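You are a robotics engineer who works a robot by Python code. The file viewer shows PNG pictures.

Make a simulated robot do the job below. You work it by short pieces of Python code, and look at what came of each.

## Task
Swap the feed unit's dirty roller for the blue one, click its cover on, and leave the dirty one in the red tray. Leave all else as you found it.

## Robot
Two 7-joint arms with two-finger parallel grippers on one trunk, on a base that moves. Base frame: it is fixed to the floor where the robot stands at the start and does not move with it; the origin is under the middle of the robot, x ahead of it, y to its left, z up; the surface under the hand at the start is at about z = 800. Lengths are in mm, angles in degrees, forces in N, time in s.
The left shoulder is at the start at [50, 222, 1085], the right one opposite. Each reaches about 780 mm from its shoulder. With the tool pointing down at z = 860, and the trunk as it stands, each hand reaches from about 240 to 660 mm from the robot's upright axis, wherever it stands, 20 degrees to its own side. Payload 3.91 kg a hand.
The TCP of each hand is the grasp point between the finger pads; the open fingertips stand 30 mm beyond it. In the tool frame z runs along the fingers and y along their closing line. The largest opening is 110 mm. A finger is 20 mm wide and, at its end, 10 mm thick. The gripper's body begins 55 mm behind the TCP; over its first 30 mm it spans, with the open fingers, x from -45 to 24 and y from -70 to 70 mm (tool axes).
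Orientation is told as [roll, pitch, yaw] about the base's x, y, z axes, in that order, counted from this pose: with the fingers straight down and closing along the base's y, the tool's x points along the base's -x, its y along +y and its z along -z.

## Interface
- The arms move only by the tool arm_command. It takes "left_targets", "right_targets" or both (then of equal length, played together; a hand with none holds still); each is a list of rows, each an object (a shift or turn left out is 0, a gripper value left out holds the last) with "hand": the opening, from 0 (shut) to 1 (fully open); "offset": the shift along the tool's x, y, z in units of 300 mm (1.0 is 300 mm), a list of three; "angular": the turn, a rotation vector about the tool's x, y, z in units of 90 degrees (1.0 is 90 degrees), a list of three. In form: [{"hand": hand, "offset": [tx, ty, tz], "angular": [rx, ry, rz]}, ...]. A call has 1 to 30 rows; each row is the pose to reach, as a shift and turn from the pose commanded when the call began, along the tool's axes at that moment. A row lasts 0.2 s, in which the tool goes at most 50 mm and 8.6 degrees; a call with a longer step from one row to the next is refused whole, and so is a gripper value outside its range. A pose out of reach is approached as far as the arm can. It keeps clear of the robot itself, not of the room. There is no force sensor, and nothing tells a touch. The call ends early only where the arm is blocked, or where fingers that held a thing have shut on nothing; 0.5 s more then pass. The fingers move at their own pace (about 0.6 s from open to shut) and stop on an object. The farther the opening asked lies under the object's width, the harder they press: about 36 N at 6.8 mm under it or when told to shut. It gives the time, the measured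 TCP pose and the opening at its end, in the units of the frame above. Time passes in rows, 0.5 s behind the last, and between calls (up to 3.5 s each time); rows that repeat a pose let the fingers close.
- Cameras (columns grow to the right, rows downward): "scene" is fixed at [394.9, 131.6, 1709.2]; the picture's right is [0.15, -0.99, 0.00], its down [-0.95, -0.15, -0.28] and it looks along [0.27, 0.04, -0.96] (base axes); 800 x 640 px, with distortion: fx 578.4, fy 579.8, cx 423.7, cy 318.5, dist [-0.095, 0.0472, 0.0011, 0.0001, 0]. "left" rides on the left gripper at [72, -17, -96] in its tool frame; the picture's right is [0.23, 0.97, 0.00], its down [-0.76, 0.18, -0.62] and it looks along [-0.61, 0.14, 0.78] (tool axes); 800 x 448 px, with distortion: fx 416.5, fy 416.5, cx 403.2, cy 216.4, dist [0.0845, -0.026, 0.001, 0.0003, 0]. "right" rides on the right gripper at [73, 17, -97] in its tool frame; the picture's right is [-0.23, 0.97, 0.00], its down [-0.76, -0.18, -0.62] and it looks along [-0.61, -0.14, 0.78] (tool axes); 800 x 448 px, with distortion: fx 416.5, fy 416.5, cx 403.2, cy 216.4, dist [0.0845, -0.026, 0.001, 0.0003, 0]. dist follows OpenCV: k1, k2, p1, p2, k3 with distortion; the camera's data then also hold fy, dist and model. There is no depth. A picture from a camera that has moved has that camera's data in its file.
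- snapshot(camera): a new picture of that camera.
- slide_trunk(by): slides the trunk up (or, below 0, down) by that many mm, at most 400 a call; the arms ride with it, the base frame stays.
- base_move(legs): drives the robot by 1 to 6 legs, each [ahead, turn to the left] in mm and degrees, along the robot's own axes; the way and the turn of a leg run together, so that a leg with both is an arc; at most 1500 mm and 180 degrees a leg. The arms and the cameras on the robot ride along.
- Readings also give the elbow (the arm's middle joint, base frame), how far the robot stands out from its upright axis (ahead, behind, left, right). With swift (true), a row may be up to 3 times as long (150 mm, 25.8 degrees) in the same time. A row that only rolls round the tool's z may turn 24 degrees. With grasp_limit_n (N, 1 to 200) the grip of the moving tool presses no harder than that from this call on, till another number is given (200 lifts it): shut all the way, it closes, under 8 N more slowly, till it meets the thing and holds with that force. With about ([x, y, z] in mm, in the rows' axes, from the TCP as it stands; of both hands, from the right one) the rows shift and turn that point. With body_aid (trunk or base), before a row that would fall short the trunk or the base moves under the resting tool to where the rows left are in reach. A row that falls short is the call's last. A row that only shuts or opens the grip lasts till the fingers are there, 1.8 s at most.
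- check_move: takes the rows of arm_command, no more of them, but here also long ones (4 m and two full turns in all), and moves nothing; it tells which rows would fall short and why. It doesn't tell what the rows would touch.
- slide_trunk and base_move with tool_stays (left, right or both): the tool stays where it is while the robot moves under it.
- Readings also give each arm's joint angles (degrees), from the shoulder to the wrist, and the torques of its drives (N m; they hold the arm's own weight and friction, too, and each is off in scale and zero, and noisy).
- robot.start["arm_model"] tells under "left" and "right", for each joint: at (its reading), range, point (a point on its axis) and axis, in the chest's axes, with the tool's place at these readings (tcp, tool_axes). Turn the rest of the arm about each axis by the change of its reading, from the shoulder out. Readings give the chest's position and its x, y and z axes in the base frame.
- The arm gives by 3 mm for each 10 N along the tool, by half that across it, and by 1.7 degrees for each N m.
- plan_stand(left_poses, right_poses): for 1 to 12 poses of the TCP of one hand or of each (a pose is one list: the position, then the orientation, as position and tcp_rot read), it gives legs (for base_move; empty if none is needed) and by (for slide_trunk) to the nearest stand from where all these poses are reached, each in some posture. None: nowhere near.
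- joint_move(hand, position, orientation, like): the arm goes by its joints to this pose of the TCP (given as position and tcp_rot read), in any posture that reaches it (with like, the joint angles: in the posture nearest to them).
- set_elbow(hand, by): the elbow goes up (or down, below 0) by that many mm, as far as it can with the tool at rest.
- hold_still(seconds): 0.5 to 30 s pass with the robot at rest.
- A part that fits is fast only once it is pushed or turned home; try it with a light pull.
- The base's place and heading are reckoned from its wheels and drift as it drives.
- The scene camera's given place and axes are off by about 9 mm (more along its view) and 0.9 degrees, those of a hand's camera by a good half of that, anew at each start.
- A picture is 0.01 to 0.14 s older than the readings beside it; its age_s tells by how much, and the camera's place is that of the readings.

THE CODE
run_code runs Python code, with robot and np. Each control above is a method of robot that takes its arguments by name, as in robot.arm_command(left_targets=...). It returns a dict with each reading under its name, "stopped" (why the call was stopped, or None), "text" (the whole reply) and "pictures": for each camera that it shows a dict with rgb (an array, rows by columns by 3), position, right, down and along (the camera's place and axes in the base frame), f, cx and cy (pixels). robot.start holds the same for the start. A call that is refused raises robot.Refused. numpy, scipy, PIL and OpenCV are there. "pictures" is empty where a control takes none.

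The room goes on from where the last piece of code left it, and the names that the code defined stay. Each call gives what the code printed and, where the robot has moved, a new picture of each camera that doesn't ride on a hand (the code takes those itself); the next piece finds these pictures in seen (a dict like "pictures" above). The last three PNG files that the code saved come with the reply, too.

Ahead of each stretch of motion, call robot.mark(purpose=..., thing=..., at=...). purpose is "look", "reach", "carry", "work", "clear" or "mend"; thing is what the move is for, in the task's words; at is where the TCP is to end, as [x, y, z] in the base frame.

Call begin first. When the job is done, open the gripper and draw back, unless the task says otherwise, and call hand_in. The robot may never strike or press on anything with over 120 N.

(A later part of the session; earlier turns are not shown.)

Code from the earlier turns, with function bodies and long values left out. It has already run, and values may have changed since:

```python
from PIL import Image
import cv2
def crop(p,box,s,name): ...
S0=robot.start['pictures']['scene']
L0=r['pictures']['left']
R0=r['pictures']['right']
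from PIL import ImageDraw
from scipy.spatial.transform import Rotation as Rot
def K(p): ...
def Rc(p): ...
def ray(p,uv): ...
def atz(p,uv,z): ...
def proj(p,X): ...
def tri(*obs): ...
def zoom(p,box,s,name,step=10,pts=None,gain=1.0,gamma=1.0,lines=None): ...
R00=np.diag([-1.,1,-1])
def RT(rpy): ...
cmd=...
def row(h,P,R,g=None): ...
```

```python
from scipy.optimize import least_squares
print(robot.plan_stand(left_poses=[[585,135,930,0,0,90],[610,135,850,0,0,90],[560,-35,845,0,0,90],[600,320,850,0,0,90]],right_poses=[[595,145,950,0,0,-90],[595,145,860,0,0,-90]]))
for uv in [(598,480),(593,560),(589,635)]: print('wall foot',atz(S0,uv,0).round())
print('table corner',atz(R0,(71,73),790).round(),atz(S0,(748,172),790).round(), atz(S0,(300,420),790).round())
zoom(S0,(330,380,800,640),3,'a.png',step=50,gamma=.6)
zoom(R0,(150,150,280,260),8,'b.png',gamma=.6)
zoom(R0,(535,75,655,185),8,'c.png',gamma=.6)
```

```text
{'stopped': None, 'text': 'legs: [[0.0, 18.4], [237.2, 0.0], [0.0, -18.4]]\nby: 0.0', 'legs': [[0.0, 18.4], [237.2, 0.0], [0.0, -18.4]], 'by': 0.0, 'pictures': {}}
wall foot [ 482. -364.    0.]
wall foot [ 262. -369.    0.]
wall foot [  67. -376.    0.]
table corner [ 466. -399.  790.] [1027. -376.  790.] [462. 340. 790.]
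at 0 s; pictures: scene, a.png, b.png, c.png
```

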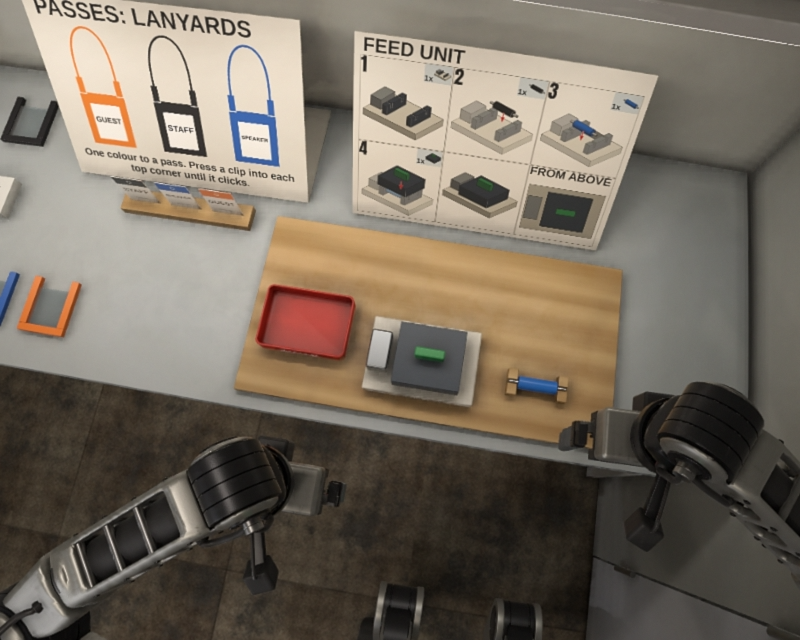

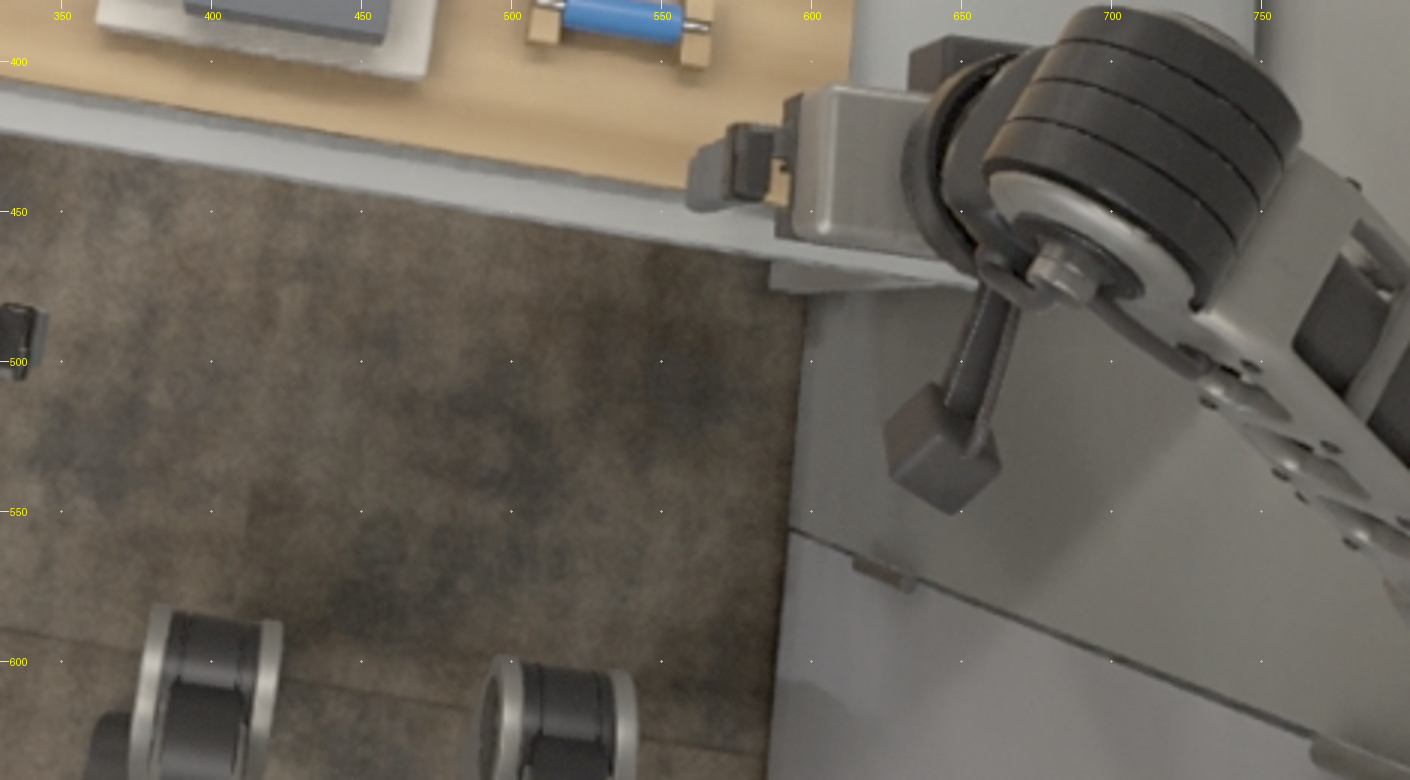

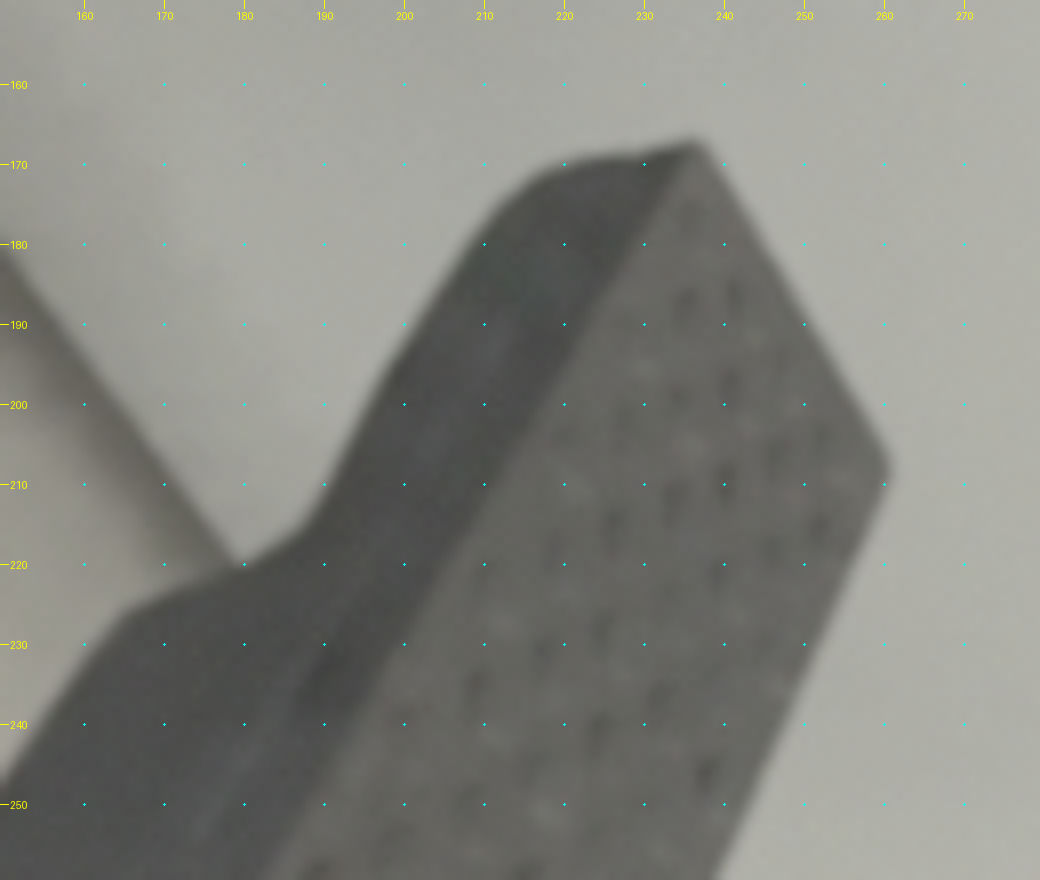

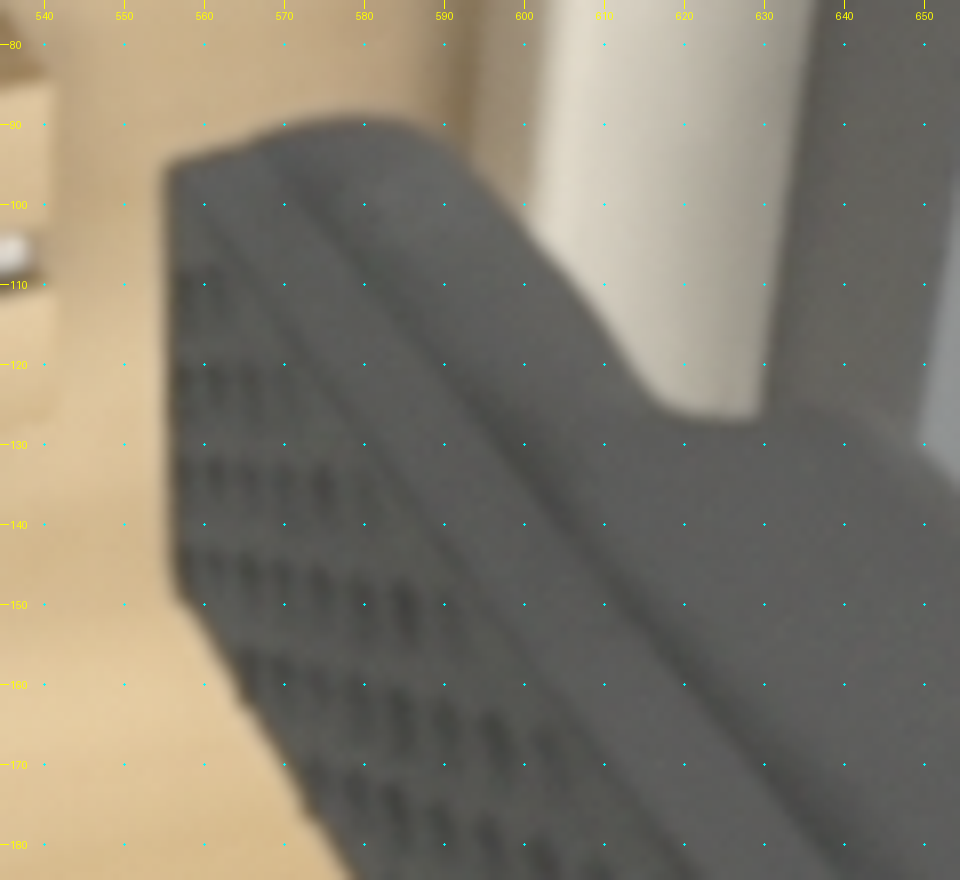

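```python
print('blue',atz(R0,(488,115),820).round(1))
for P in ([480,-60,880],[540,-35,850],[550,-35,880],[566,-32,840],[566,-32,890],[572,-38,835],[580,-40,835],[590,-40,835],[625,135,845],[635,135,845],[605,320,835],[530,500,850]):
    r=robot.check_move(left_targets=[row('left',[585,135,900],RT([0,0,90])),row('left',P,RT([0,0,90]))]); print(P,r['text'])
for P in ([469,-98,1170],[450,-90,1180]):
    r=robot.check_move(right_targets=[row('right',P,RT([0,0,0]))]); print(P,r['text'])
```

```text
blue [571.8 -43.8 820. ]
[480, -60, 880] left hand would fall short: row 2 (row 2: the arm would meet the other arm; short by 68.0 mm and 0.0 degrees; the last pose is in reach with the trunk moved by 100.0 mm; with body_aid the robot looks for a place from which the rows are in reach)
[540, -35, 850] every row is in reach
[550, -35, 880] every row is in reach
[566, -32, 840] every row is in reach
[566, -32, 890] every row is in reach
[572, -38, 835] every row is in reach
[580, -40, 835] left hand would fall short: row 2 (row 2: joint 2 at its end (1 is at the shoulder); short by 8.0 mm and 0.0 degrees; no clear posture reaches the last pose from here; it does with the base 100.0 mm ahead and 0.0 to the left and the trunk moved by 150.0; it does with the tool turned by [0.0, -30.0, 0.0] degrees about the base axes; with body_aid the robot looks for a place from which the rows are in reach)
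[590, -40, 835] left hand would fall short: row 2 (row 2: the arm is stretched; short by 29.0 mm and 0.0 degrees; no clear posture reaches the last pose from here; it does with the base 200.0 mm ahead and 0.0 to the left; it does with the tool turned by [0.0, -30.0, 0.0] degrees about the base axes; with body_aid the robot looks for a place from which the rows are in reach)
[625, 135, 845] every row is in reach
[635, 135, 845] left hand would fall short: row 2 (row 2: the arm is stretched; short by 8.0 mm and 0.0 degrees; no clear posture reaches the last pose from here; it does with the base 100.0 mm ahead and 0.0 to the left; it does with the tool turned by [0.0, -15.0, 0.0] degrees about the base axes; with body_aid the robot looks for a place from which the rows are in reach)
[605, 320, 835] every row is in reach
[530, 500, 850] every row is in reach
[469, -98, 1170] every row is in reach
[450, -90, 1180] every row is in reach
at 0 s; pictures: scene
```

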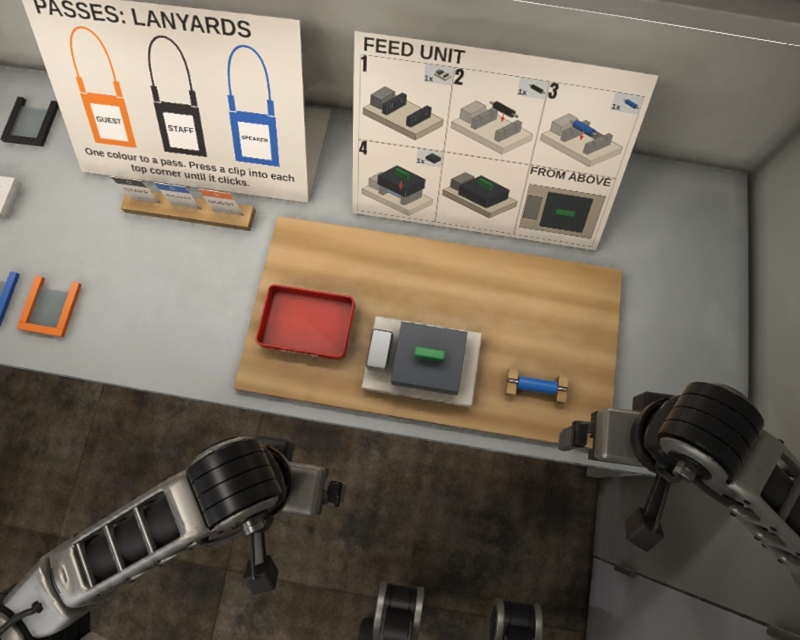

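```python
def snap(cam,n=4):
    ps=[robot.snapshot(camera=cam)['pictures'][cam] for i in range(n)]
    p=dict(ps[-1]); p['rgb']=np.mean([q['rgb'] for q in ps],0).round().astype(np.uint8); return p
S0a=snap('scene',3)
robot.mark(purpose='reach',thing="feed unit's cover",at=[613,-23,1074])
r=robot.base_move(legs=[[135,8]]); print(r['text'])
rb=r
L1=snap('left',2);R1=snap('right',2)
crop(L1,(0,0,800,448),2,'a.png');crop(R1,(0,0,800,448),2,'b.png')
```

```text
clock: 1.6
left_position: [474.3, 327.6, 1022.6]
left_tcp_rot: [0.0, 0.0, 7.8]
left_opening: 110.0
left_joint angles: [92.9, 60.6, -67.5, 112.6, -78.4, 112.3, -125.3]
left_joint torques: [10.89, -0.32, 7.23, -0.64, 0.03, 0.01, -0.03]
left_elbow: [277.9, 505.4, 1099.2]
right_position: [613.8, -23.9, 1073.2]
right_tcp_rot: [0.0, 0.0, 7.9]
right_opening: 110.0
right_joint angles: [100.1, 22.1, -70.1, 80.2, -84.1, 114.8, -119.0]
right_joint torques: [11.2, 0.32, 6.54, -0.21, 0.13, 0.15, 0.09]
right_elbow: [502.2, -257.7, 1140.1]
trunk travel left (down, up): [-327.0, 156.0]
robot x, y, heading: [131.5, 9.2, 7.9]
stands out: [517.0, 293.0, 541.0, 388.0]
chest position: [133.7, 10.0, 1085.2]
chest axes: [[0.9906, 0.137, -0.0002], [-0.137, 0.9906, -0.0001], [0.0002, 0.0001, 1.0]]
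at 2 s; pictures: scene, a.png, b.png
```

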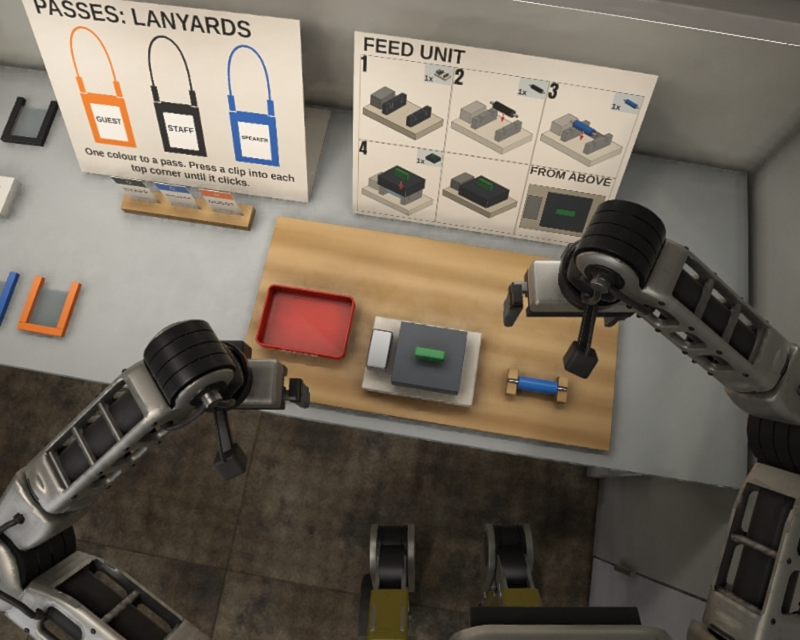

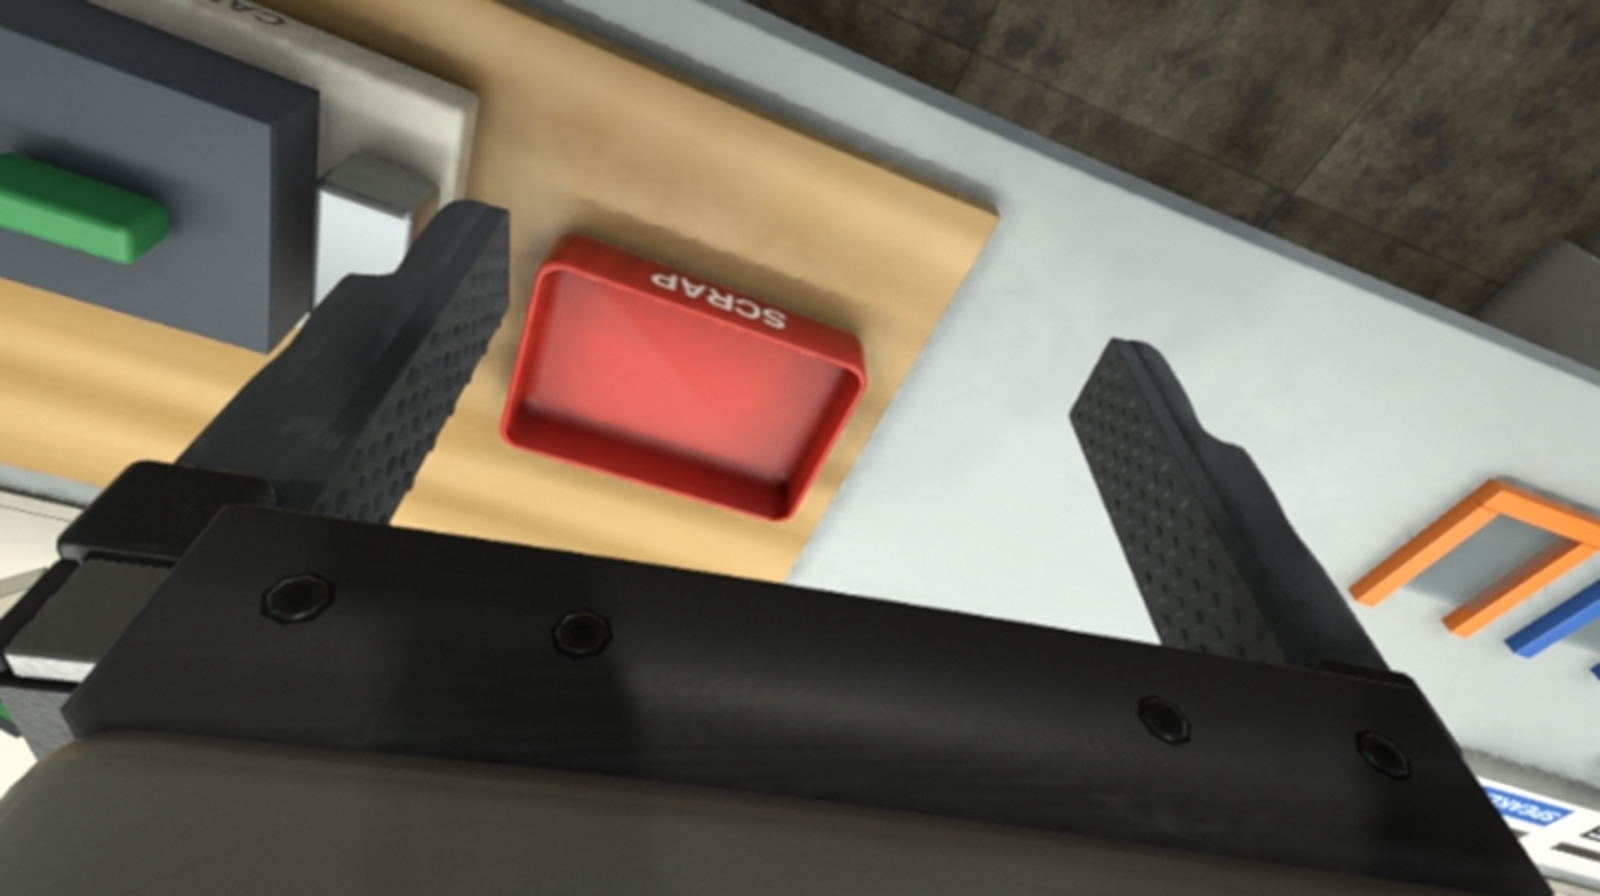

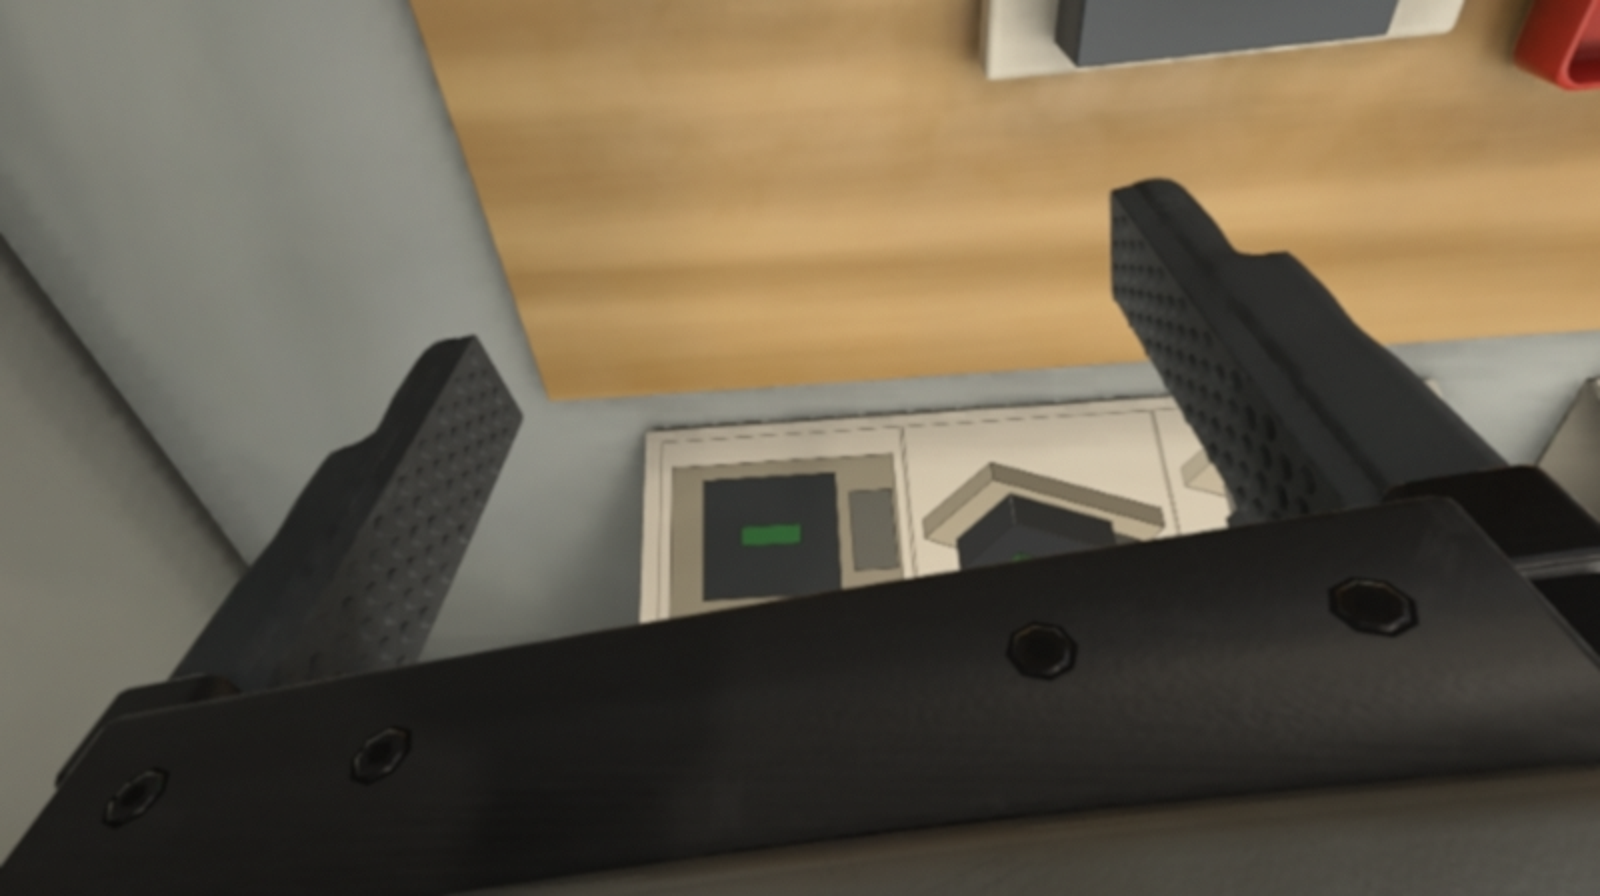

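```python
for q in (L1,R1): print({k:v for k,v in q.items() if k in('position','right','down','along')})
zoom(L1,(0,20,260,190),5,'a.png')
zoom(R1,(475,0,745,60),5,'b.png')
def tiles(items,name,h=12,s=12,gamma=.8):
    ims=[]
    for p,(u,v) in items:
        u=int(round(u));v=int(round(v))
        zoom(p,(u-h,v-h,u+h,v+h),s,'/tmp/t.png',step=5,gamma=gamma); ims.append(Image.open('/tmp/t.png').copy())
    n=len(ims);c=min(n,4);rw=(n+c-1)//c;w=2*h*s+4
    im=Image.new('RGB',(c*w,rw*w))
    for i,t in enumerate(ims): im.paste(t,((i%c)*w,(i//c)*w))
    im.save(name)
S1=seen['scene']
tiles([(S1,(621,269)),(S1,(235,388)),(S1,(610,449)),(S1,(279,216)),(R0,(404,286)),(R0,(327,52)),(R1,(275,200)),(L1,(499,108)),(R1,(323,215)),(S0a,(598,250)),(R0,(71,73)),(L0,(52,204))],'c.png')
```

```text
{'position': array([ 405.7,  299.1, 1120. ]), 'right': array([-3.588e-01,  9.334e-01, -9.000e-04]), 'down': array([0.7301, 0.2814, 0.6227]), 'along': array([ 0.5814,  0.2228, -0.7825])}
{'position': array([ 538.5,  -17.6, 1169.5]), 'right': array([9.060e-02, 9.959e-01, 5.000e-04]), 'down': array([ 0.779 , -0.0713,  0.623 ]), 'along': array([ 0.6205, -0.0561, -0.7822])}
at 2 s; pictures: b.png, t.png, c.png
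```

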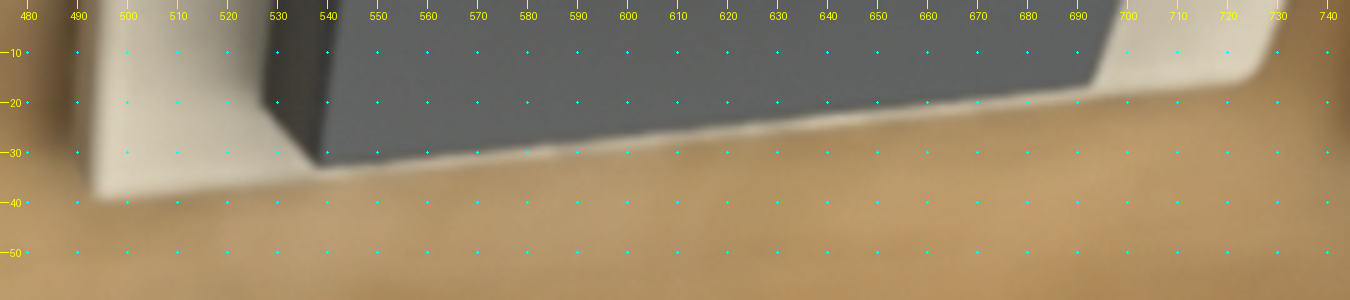

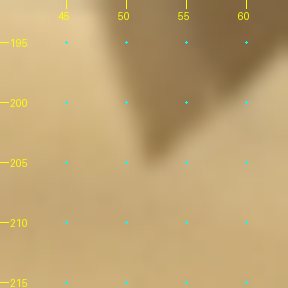

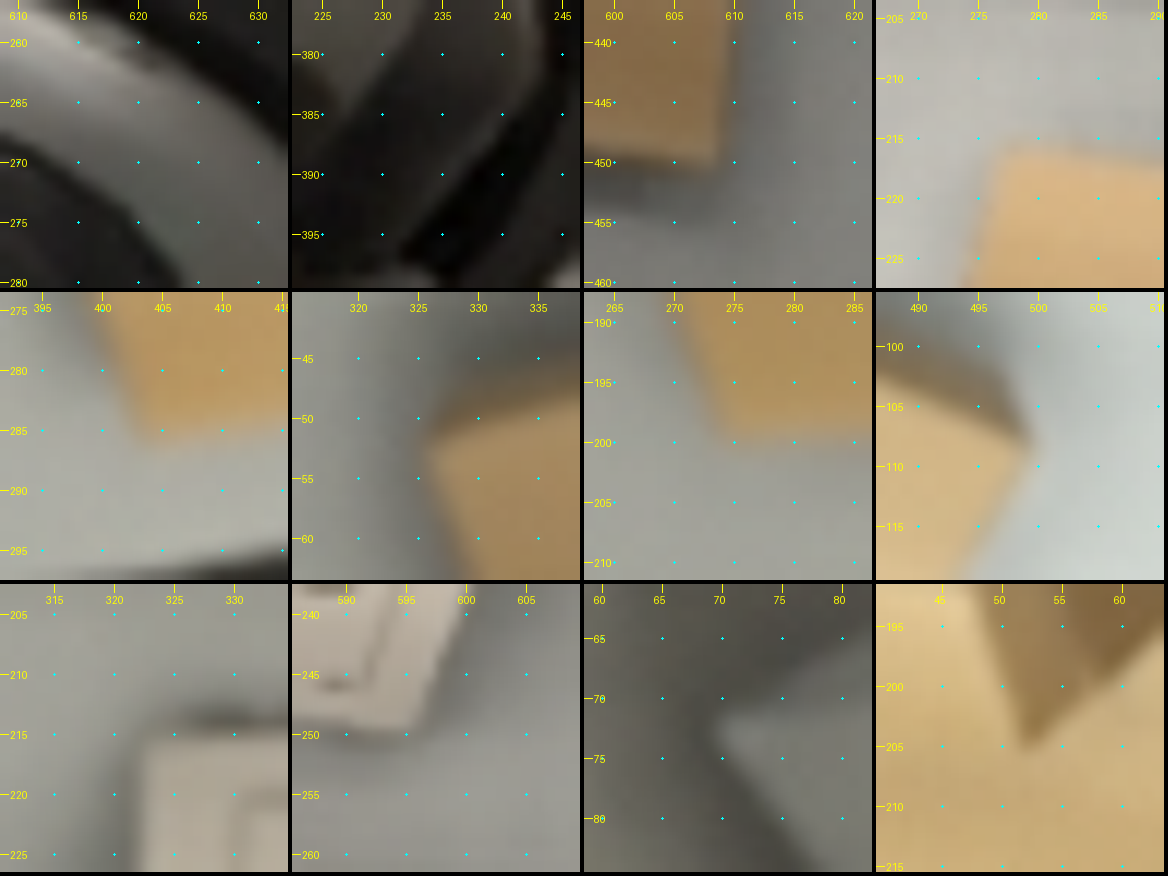

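```python
import io
class Buf(io.BytesIO):
    name='x.png'
def tiles(items,name,h=12,s=12,gamma=.8):
    ims=[]
    for p,(u,v) in items:
        u=int(round(u));v=int(round(v)); b=Buf()
        zoom(p,(u-h,v-h,u+h,v+h),s,b,step=5,gamma=gamma); b.seek(0); ims.append(Image.open(b).copy())
    n=len(ims);c=min(n,4);rw=(n+c-1)//c;w=2*h*s+4
    im=Image.new('RGB',(c*w,rw*w))
    for i,t in enumerate(ims): im.paste(t,((i%c)*w,(i//c)*w))
    im.save(name)
zoom(L1,(0,20,260,190),5,'a.png')
tiles([(S0a,(621,269)),(S0a,(235,388)),(L0,(18,165)),(L0,(39,168))],'c.png')
```

```text
at 2 s; pictures: a.png, c.png
```

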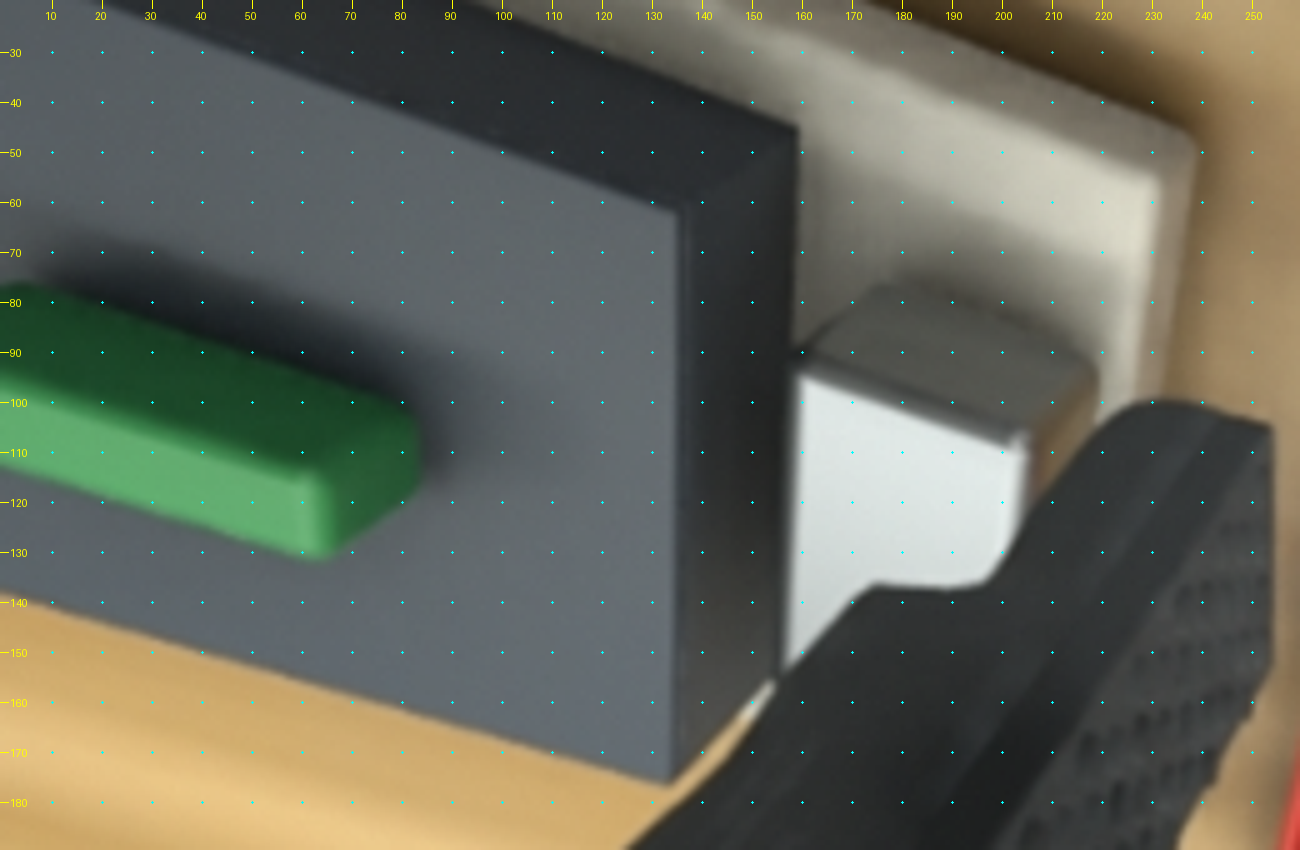

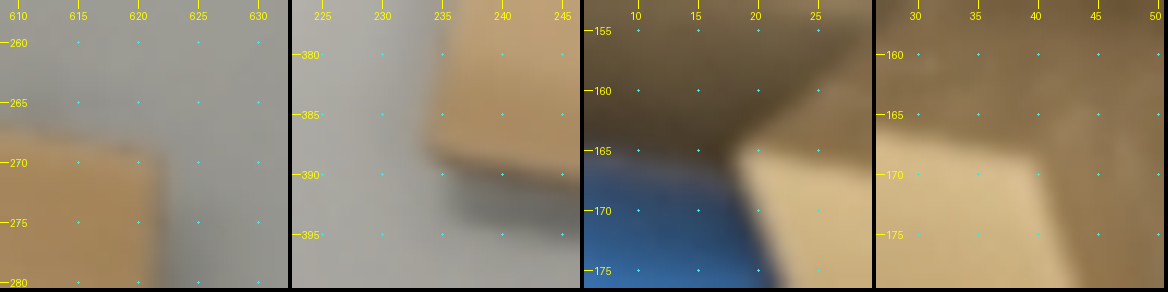

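```python
MT={'left':(np.array([72.4,-17.2,-96.3]),RT([0,0,0]).T@Rc(L0)),'right':(np.array([72.8,17.1,-96.7]),RT([0,0,0]).T@Rc(R0))}
PAR={}
def addp(n,v,s): PAR[n]=(np.atleast_1d(np.array(v,float)),np.atleast_1d(np.array(s,float))*np.ones(np.size(v)))
addp('m_scene',[0]*6,[7,7,12,.7,.7,.7]);addp('m_left',[0]*6,[4,4,5,.45,.45,.45]);addp('m_right',[0]*6,[4,4,5,.45,.45,.45])
addp('odo',[0,0,0],[3,3,.4])
addp('tip',[10,55,30],[.7,.4,.7])
addp('board',[640,125,0,155,300,800],[99,99,9,99,99,30])
addp('plate',[585,135,0,55,80,815],[99,99,9,99,99,30])
addp('cover',[585,130,0,45,50,850,825],[99,99,9,99,99,30,30])
addp('handle',[7,22,870],[9,9,30])
addp('stand',[570,-40,0,20,31,46,825],[99,99,9,9,9,9,30])
addp('cardc',[835,-130,795],[99,99,30])
VIEWS={}
def addview(n,p,cam,pre=False,sp=.8,sr=.08):
    VIEWS[n]=(p,cam,pre)
    if cam!='scene': addp('v_'+n,[0]*6,[sp]*3+[sr]*3)
for n,p,c,pre in [('S',S0a,'scene',True),('L0',L0,'left',True),('R0',R0,'right',True),('L1',L1,'left',False),('R1',R1,'right',False)]: addview(n,p,c,pre)
rv=lambda v:Rot.from_rotvec(v,degrees=True).as_matrix()
def mk(p,pos,R):
    q=dict(p);q['position']=pos;q['right'],q['down'],q['along']=R.T;return q
def corr(p,cam,X=None):
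    X=X or SOL; m=X['m_'+cam];R=Rc(p); return mk(p,p['position']+R@m[:3],R@rv(m[3:]))
def toolcam(p,cam,X=None): return corr(mk(p,*MT[cam]),cam,X)
def view(n,X=None):
    X=X or SOL
    if n in('TL','TR'): return toolcam(L0,'left',X) if n=='TL' else toolcam(R0,'right',X)
    p,cam,pre=VIEWS[n]; q=corr(p,cam,X);pos=q['position'];R=Rc(q)
    if cam!='scene': v=X['v_'+n];pos=pos+v[:3];R=rv(v[3:])@R
    if pre: o=X['odo'];Rz=rv([0,0,o[2]]);pos=Rz@pos+[o[0],o[1],0];R=Rz@R
    return mk(p,pos,R)
def loc(c,x,y,z):
    a=np.radians(c[2]);return np.array([c[0]+x*np.cos(a)-y*np.sin(a),c[1]+x*np.sin(a)+y*np.cos(a),z])
def box(n,sx,sy,zi=5): return lambda X:loc(X[n],sx*X[n][3],sy*X[n][4],X[n][zi])
def platebot(sx,sy): return lambda X:loc(X['plate'],sx*X['plate'][3],sy*X['plate'][4],X['board'][5])
def hand_(sx,sy,top=True): return lambda X:loc(X['cover'],sx*X['handle'][0],sy*X['handle'][1],X['handle'][2] if top else X['cover'][5])
def stand(sx,sy,outer): return lambda X:loc(X['stand'],sx*X['stand'][3],sy*X['stand'][4+outer],X['stand'][6])
def tip(sx,sy): return lambda X:X['tip']*[sx,sy,1]
OBS=[]
def ob(name,fn,sig=.6,**kw):
    for v,uv in kw.items(): OBS.append((name,v,fn,np.array(uv,float),sig))
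ob('tip+-',tip(1,-1),TL=(254,104.3),TR=(237,166.5));ob('tip--',tip(-1,-1),TL=(254.3,152),TR=(261.3,208))
ob('tip++',tip(1,1),TL=(555.5,168),TR=(554.8,94.5));ob('tip-+',tip(-1,1),TL=(534,207),TR=(555.7,148))
ob('bdFR',box('board',1,-1),S=(622.2,268.8),R0=(402.7,286.5),R1=(273.8,200.4))
ob('bdNR',box('board',-1,-1),S=(608.8,450.5),R0=(325.6,52))
ob('bdNL',box('board',-1,1),S=(233.2,388),L0=(534.7,199),L1=(499.7,108.5))
ob('bdFL',box('board',1,1),S=(276.2,215.3))
ob('card',lambda X:X['cardc'],S=(596,250),R1=(322.2,215.6))
ob('plNR',box('plate',-1,-1),1,S=(471.5,404.5),R0=(607,33.3),L0=(103,155))
ob('plNL',box('plate',-1,1),1,S=(361.3,387),L0=(316.5,196),L1=(232,55))
ob('plFL',box('plate',1,1),1,S=(375,315.3),R1=(725,16.2))
ob('plFR',box('plate',1,-1),1,S=(481.3,332.7),R1=(493,39.8))
ob('pbNR',platebot(-1,-1),1.5,R0=(600,27),L0=(115,143));ob('pbNL',platebot(-1,1),1.5,L1=(239.5,47),L0=(319.5,184))
ob('cvNR',box('cover',-1,-1),S=(458.7,390.7),R0=(661.5,56.5))
ob('cvFL',box('cover',1,1),S=(400.8,321.2),R0=(782,138.7),R1=(693,16.8),L1=(134,177))
ob('cvNL',box('cover',-1,1),S=(390.6,380),L0=(252.7,221),L1=(135.5,62))
ob('cvFR',box('cover',1,-1),S=(467.2,331.5),R1=(538,33.2))
ob('cbNL',box('cover',-1,1,6),R0=(792.5,6.5),L0=(263.5,197.7),L1=(159.4,45))
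ob('cbNR',box('cover',-1,-1,6),R0=(640.7,42.5),S=(457.3,394.8));ob('cbFR',box('cover',1,-1,6),R1=(526.5,20.5))
ob('hFR',hand_(1,-1),1.5,S=(444.6,350.3),R0=(707.5,127));ob('hNL',hand_(-1,1),1.5,S=(414,354.7),R0=(780.5,97.5),L1=(64,114.5))
ob('hFL',hand_(1,1),1.5,S=(415.3,345.5),R0=(774.5,114),L1=(64,132.5));ob('hNR',hand_(-1,-1),1.5,S=(443.3,359.3),R0=(711,110))
ob('sNLo',stand(-1,1,1),1,S=(505.6,392.3),R0=(541.2,84.7),L0=(40,168.7));ob('sNLi',stand(-1,1,0),1,S=(515.6,393.8),R0=(523,88),L0=(18,164.8))
ob('sFLo',stand(1,1,1),1,S=(508.5,367.3),R0=(542,126.5),L0=(52,205.5))
ob('sNRo',stand(-1,-1,1),1,S=(565.7,401.8),R0=(431.5,108.5));ob('sNRi',stand(-1,-1,0),1,S=(556.3,400.5),R0=(448.6,105.3));ob('sFRo',stand(1,-1,1),1,S=(567.8,376.7),R0=(439.3,147.5))
SOL=None
def solve(show=()):
    global SOL
    names=list(PAR);sz=np.cumsum([0]+[len(PAR[n][0]) for n in names])
    un=lambda x:{n:x[sz[i]:sz[i+1]] for i,n in enumerate(names)}
    x0=np.concatenate([PAR[n][0] for n in names]);s0=np.concatenate([PAR[n][1] for n in names])
    xi=np.concatenate([SOL[n] if SOL and n in SOL and len(SOL[n])==len(PAR[n][0]) else PAR[n][0] for n in names])
    byv={}
    for i,o in enumerate(OBS): byv.setdefault(o[1],[]).append(i)
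    def res(x,raw=False):
        X=un(x);r=np.zeros((len(OBS),2))
        for v,ix in byv.items():
            r[ix]=proj(view(v,X),[OBS[i][2](X) for i in ix])-np.array([OBS[i][3] for i in ix])
        if raw: return r
        return np.concatenate([(r/np.array([o[4] for o in OBS])[:,None]).ravel(),(x-x0)/s0])
    s=least_squares(res,xi,x_scale=np.minimum(s0,3),loss='soft_l1',f_scale=2);SOL=un(s.x)
    sd=un(np.sqrt(np.diag(np.linalg.inv(s.jac.T@s.jac))))
    r=res(s.x,True);print('rms',np.sqrt((r**2).mean()).round(2))
    for o,e in zip(OBS,r):
        if np.abs(e).max()>2.2*o[4]: print('  big',o[0],o[1],e.round(1))
    for n in names:
        if not show or n in show: print(n,SOL[n].round(2),'+-',sd[n].round(1))
np.set_printoptions(suppress=True,linewidth=160)
solve()
```

```text
rms 0.35
m_scene [ 9.2  -1.07 12.29 -0.05  1.14  0.44] +- [3.6 4.3 2.8 0.3 0.2 0.1]
m_left [ -1.19   0.17 -10.22  -0.05   0.06   0.05] +- [0.7 0.8 1.2 0.2 0.2 0.1]
m_right [ 3.21  0.14 -1.31 -0.03 -0.11  0.65] +- [0.6 0.7 1.2 0.2 0.2 0.1]
odo [ 1.17  0.36 -0.37] +- [1.1 1.5 0.1]
tip [ 9.53 54.91 30.13] +- [0.1 0.4 0.7]
board [647.48 121.55  -1.41 149.11 293.96 808.51] +- [1.6 1.  0.1 0.9 1.4 2.4]
plate [588.13 133.71  -1.37  57.14  84.1  826.74] +- [1.3 0.9 0.2 0.4 0.4 2.3]
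cover [587.48 123.44  -1.36  45.35  50.21 862.11 829.18] +- [1.2 0.9 0.2 0.3 0.2 2.1 2.2]
handle [  6.49  21.22 883.44] +- [0.4 0.4 2. ]
stand [573.67 -45.72  -1.24  19.46  31.44  46.27 827.06] +- [1.4 1.2 0.4 0.3 0.5 0.4 2.5]
cardc [ 820.96 -132.24  800.84] +- [4.4 2.5 6.2]
v_L0 [-0.41  0.43  0.55  0.03  0.   -0.  ] +- [0.7 0.8 0.7 0.1 0.1 0.1]
v_R0 [ 0.45 -0.3  -0.19 -0.   -0.01 -0.02] +- [0.7 0.7 0.7 0.1 0.1 0.1]
v_L1 [-0.17 -0.4  -0.4  -0.02  0.01 -0.  ] +- [0.7 0.8 0.7 0.1 0.1 0.1]
v_R1 [ 0.08  0.38  0.06  0.02 -0.01  0.  ] +- [0.7 0.7 0.7 0.1 0.1 0.1]
at 2 s; pictures: none, as the robot has not moved
```

```python
from scipy.spatial.transform import Slerp
cmd={'left':[np.array([474.6,326.9,1023.3]),RT([0,0,7.85])],'right':[np.array([613.4,-24.2,1073.2]),RT([0,0,7.88])]}
grip={'left':110.,'right':110.}
def curve(pts,rad):
    pts=[np.array(p,float) for p in pts];out=[pts[0]]
    for i in range(1,len(pts)-1):
        a,b,c=pts[i-1:i+2];la=np.linalg.norm(a-b);lc=np.linalg.norm(c-b)
        ra=min(rad,la*(1 if i==1 else .5));rc=min(rad,lc*(1 if i==len(pts)-2 else .5))
        p=b+(a-b)/la*ra;q=b+(c-b)/lc*rc
        for t in np.linspace(0,1,20): out.append((1-t)**2*p+2*t*(1-t)*b+t*t*q)
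    out.append(pts[-1]);out=np.array(out)
    s=np.r_[0,np.cumsum(np.linalg.norm(np.diff(out,axis=0),axis=1)+1e-9)]
    return s[-1],lambda u:np.array([np.interp(u*s[-1],s,out[:,k]) for k in range(3)])
def ease(n,a=.25):
    t=(np.arange(n)+.5)/n;v=np.minimum(1,np.minimum(t,1-t)/a);return np.cumsum(v)/v.sum()
def plan(h,pts,rpy=None,g=None,v=40,rad=40,n=None,turn=(0,1),gw=(0,1)):
    P0,R0_=cmd[h];R1_=R0_ if rpy is None else RT(rpy)
    L,f=curve([P0]+list(pts),rad);sl=Slerp([0,1],Rot.from_matrix([R0_,R1_]))
    w=lambda u,r:float(np.clip((u-r[0])/(r[1]-r[0]),0,1))
    ang=np.degrees(Rot.from_matrix(R0_.T@R1_).magnitude())
    if n is None:
        for n in range(2,31):
            u=np.r_[0,ease(n)]
            if np.diff(u).max()*L<=v and np.diff([w(x,turn) for x in u]).max()*ang<=8.4: break
    return [(f(u),sl(w(u,turn)).as_matrix(),None if g is None else grip[h]+(g-grip[h])*w(u,gw)) for u in ease(n)]
def rows(h,pl): return [row(h,P,R,None if g is None else g/110) for P,R,g in pl]
def check(**pl): return robot.check_move(**{h+'_targets':rows(h,p) for h,p in pl.items()})['text']
LOG=[]
def run(opts={},**pl):
    r=robot.arm_command(**{h+'_targets':rows(h,p) for h,p in pl.items()},**opts)
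    for h,p in pl.items():
        cmd[h]=[np.array(p[-1][0],float),p[-1][1]]
        gs=[q[2] for q in p if q[2] is not None]
        if gs: grip[h]=gs[-1]
        print(h,'rows',len(p),'cmd',cmd[h][0].round(1),'read',r[h+'_position'],r[h+'_tcp_rot'],'open',r[h+'_opening'],'\n  q',r[h+'_joint angles'],'tau',r[h+'_joint torques'],'elbow',r[h+'_elbow'])
    print('stopped',r['stopped'],'chest',r['chest position'],'t',r['clock'])
    if r['stopped'] or 'short' in r['text']: print(r['text'])
    LOG.append(r);return r
YC=-91.4
pl=plan('right',[[587.5,123.4,985],[587.5,123.4,940]],[0,0,YC],g=45,rad=60,turn=(0,.95))
t=check(right=pl);print(t,len(pl))
if t.startswith('every'):
    robot.mark(purpose='reach',thing="feed unit's cover",at=[587.5,123.4,896])
    r=run(right=pl)
    R2=snap('right',2);crop(R2,(0,0,800,448),2,'a.png');print(r['pictures'].keys())
```

```text
every row is in reach 17
right rows 17 cmd [587.5 123.4 940. ] read [588.1, 123.0, 940.0] [-0.2, -0.1, -91.1] open 46.1 
  q [101.6, 1.6, -97.7, 71.3, -76.5, 87.0, -12.4] tau [12.09, 0.89, 6.44, -0.88, 0.08, 0.21, 0.05] elbow [502.4, -151.3, 1143.1]
stopped None chest [134.2, 10.0, 1085.3] t 5.4
dict_keys([])
at 5 s; pictures: scene, a.png
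```

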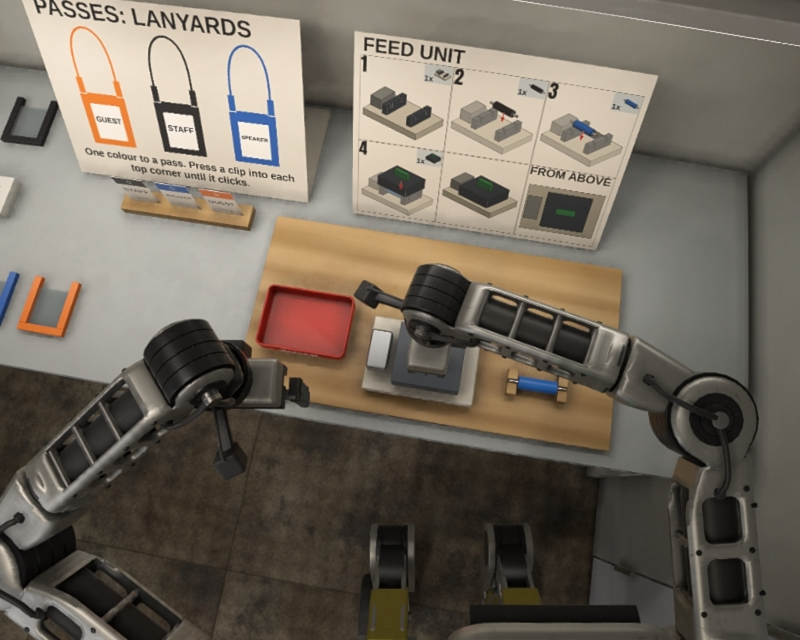

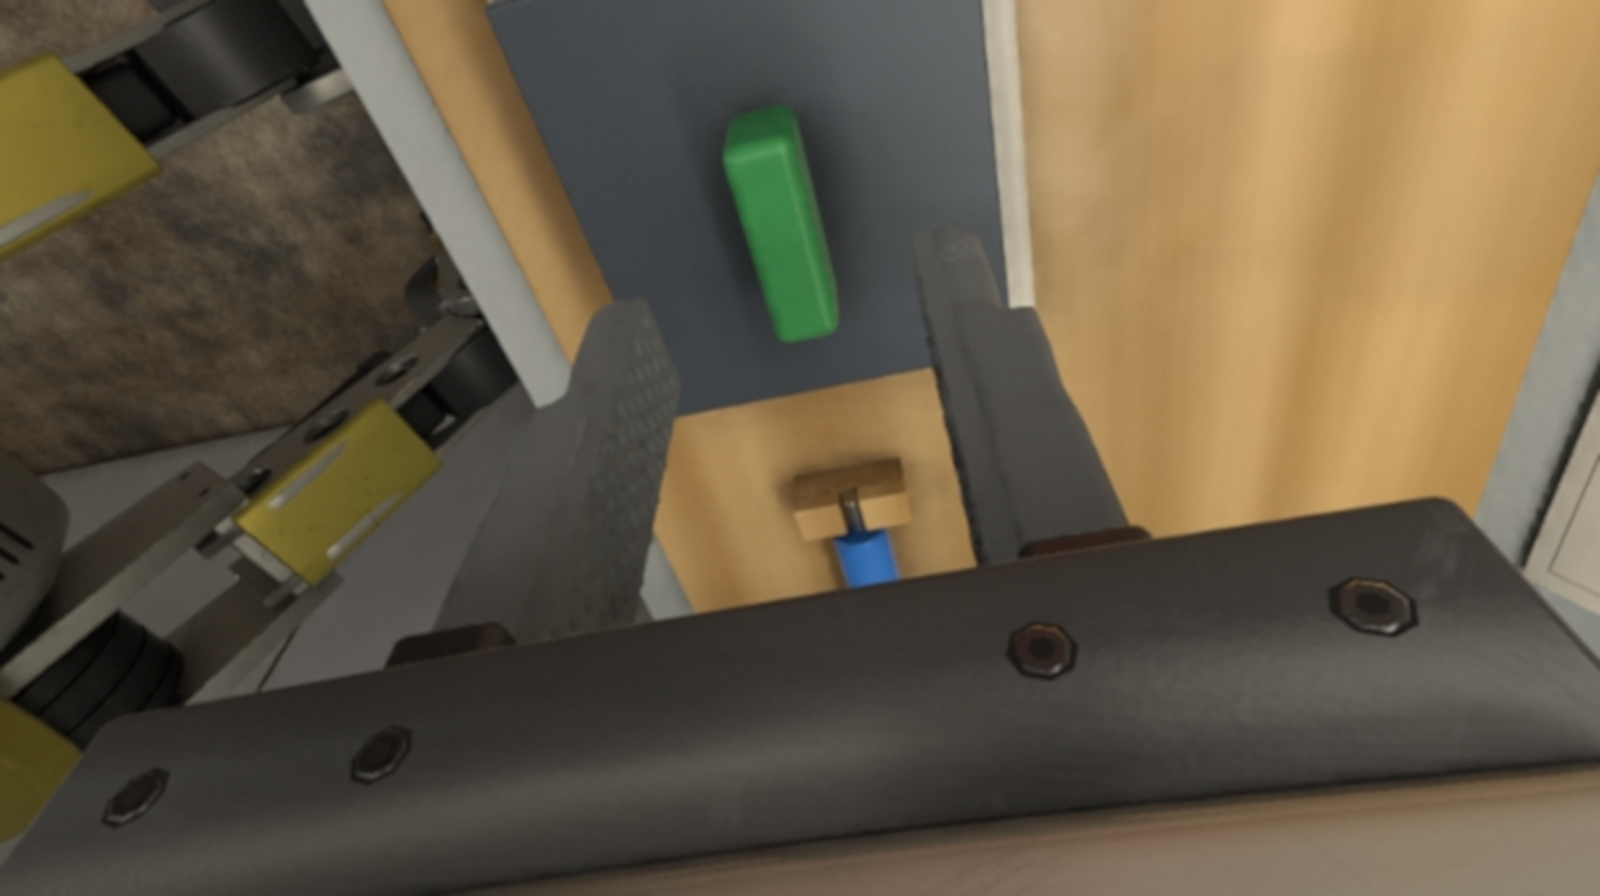

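```python
def rect(fn): 
    c=[fn(*s)(SOL) for s in((1,1),(1,-1),(-1,-1),(-1,1))];return [(c[i],c[(i+1)%4]) for i in range(4)]
def model_lines(cover=True):
    l=rect(lambda a,b:box('plate',a,b))+rect(lambda a,b:box('board',a,b))+rect(lambda a,b:stand(a,b,1))
    if cover: l+=rect(lambda a,b:box('cover',a,b))+rect(hand_)
    return l
def vis(p,lines):
    out=[]
    for a,b in lines:
        P=np.linspace(a,b,30);Y=(P-p['position'])@Rc(p);ok=(Y[:,2]>1)&(np.hypot(Y[:,0],Y[:,1])<1.25*Y[:,2])
        if ok.sum()>1: out.append((P[ok][0],P[ok][-1]))
    return out
q=corr(R2,'right')
zoom(q,(180,0,540,310),4,'a.png',step=20,lines=vis(q,model_lines()),gamma=.7)
zoom(R2,(230,0,530,310),4,'b.png',step=10,gamma=.7)
```

```text
at 5 s; pictures: a.png, b.png
```

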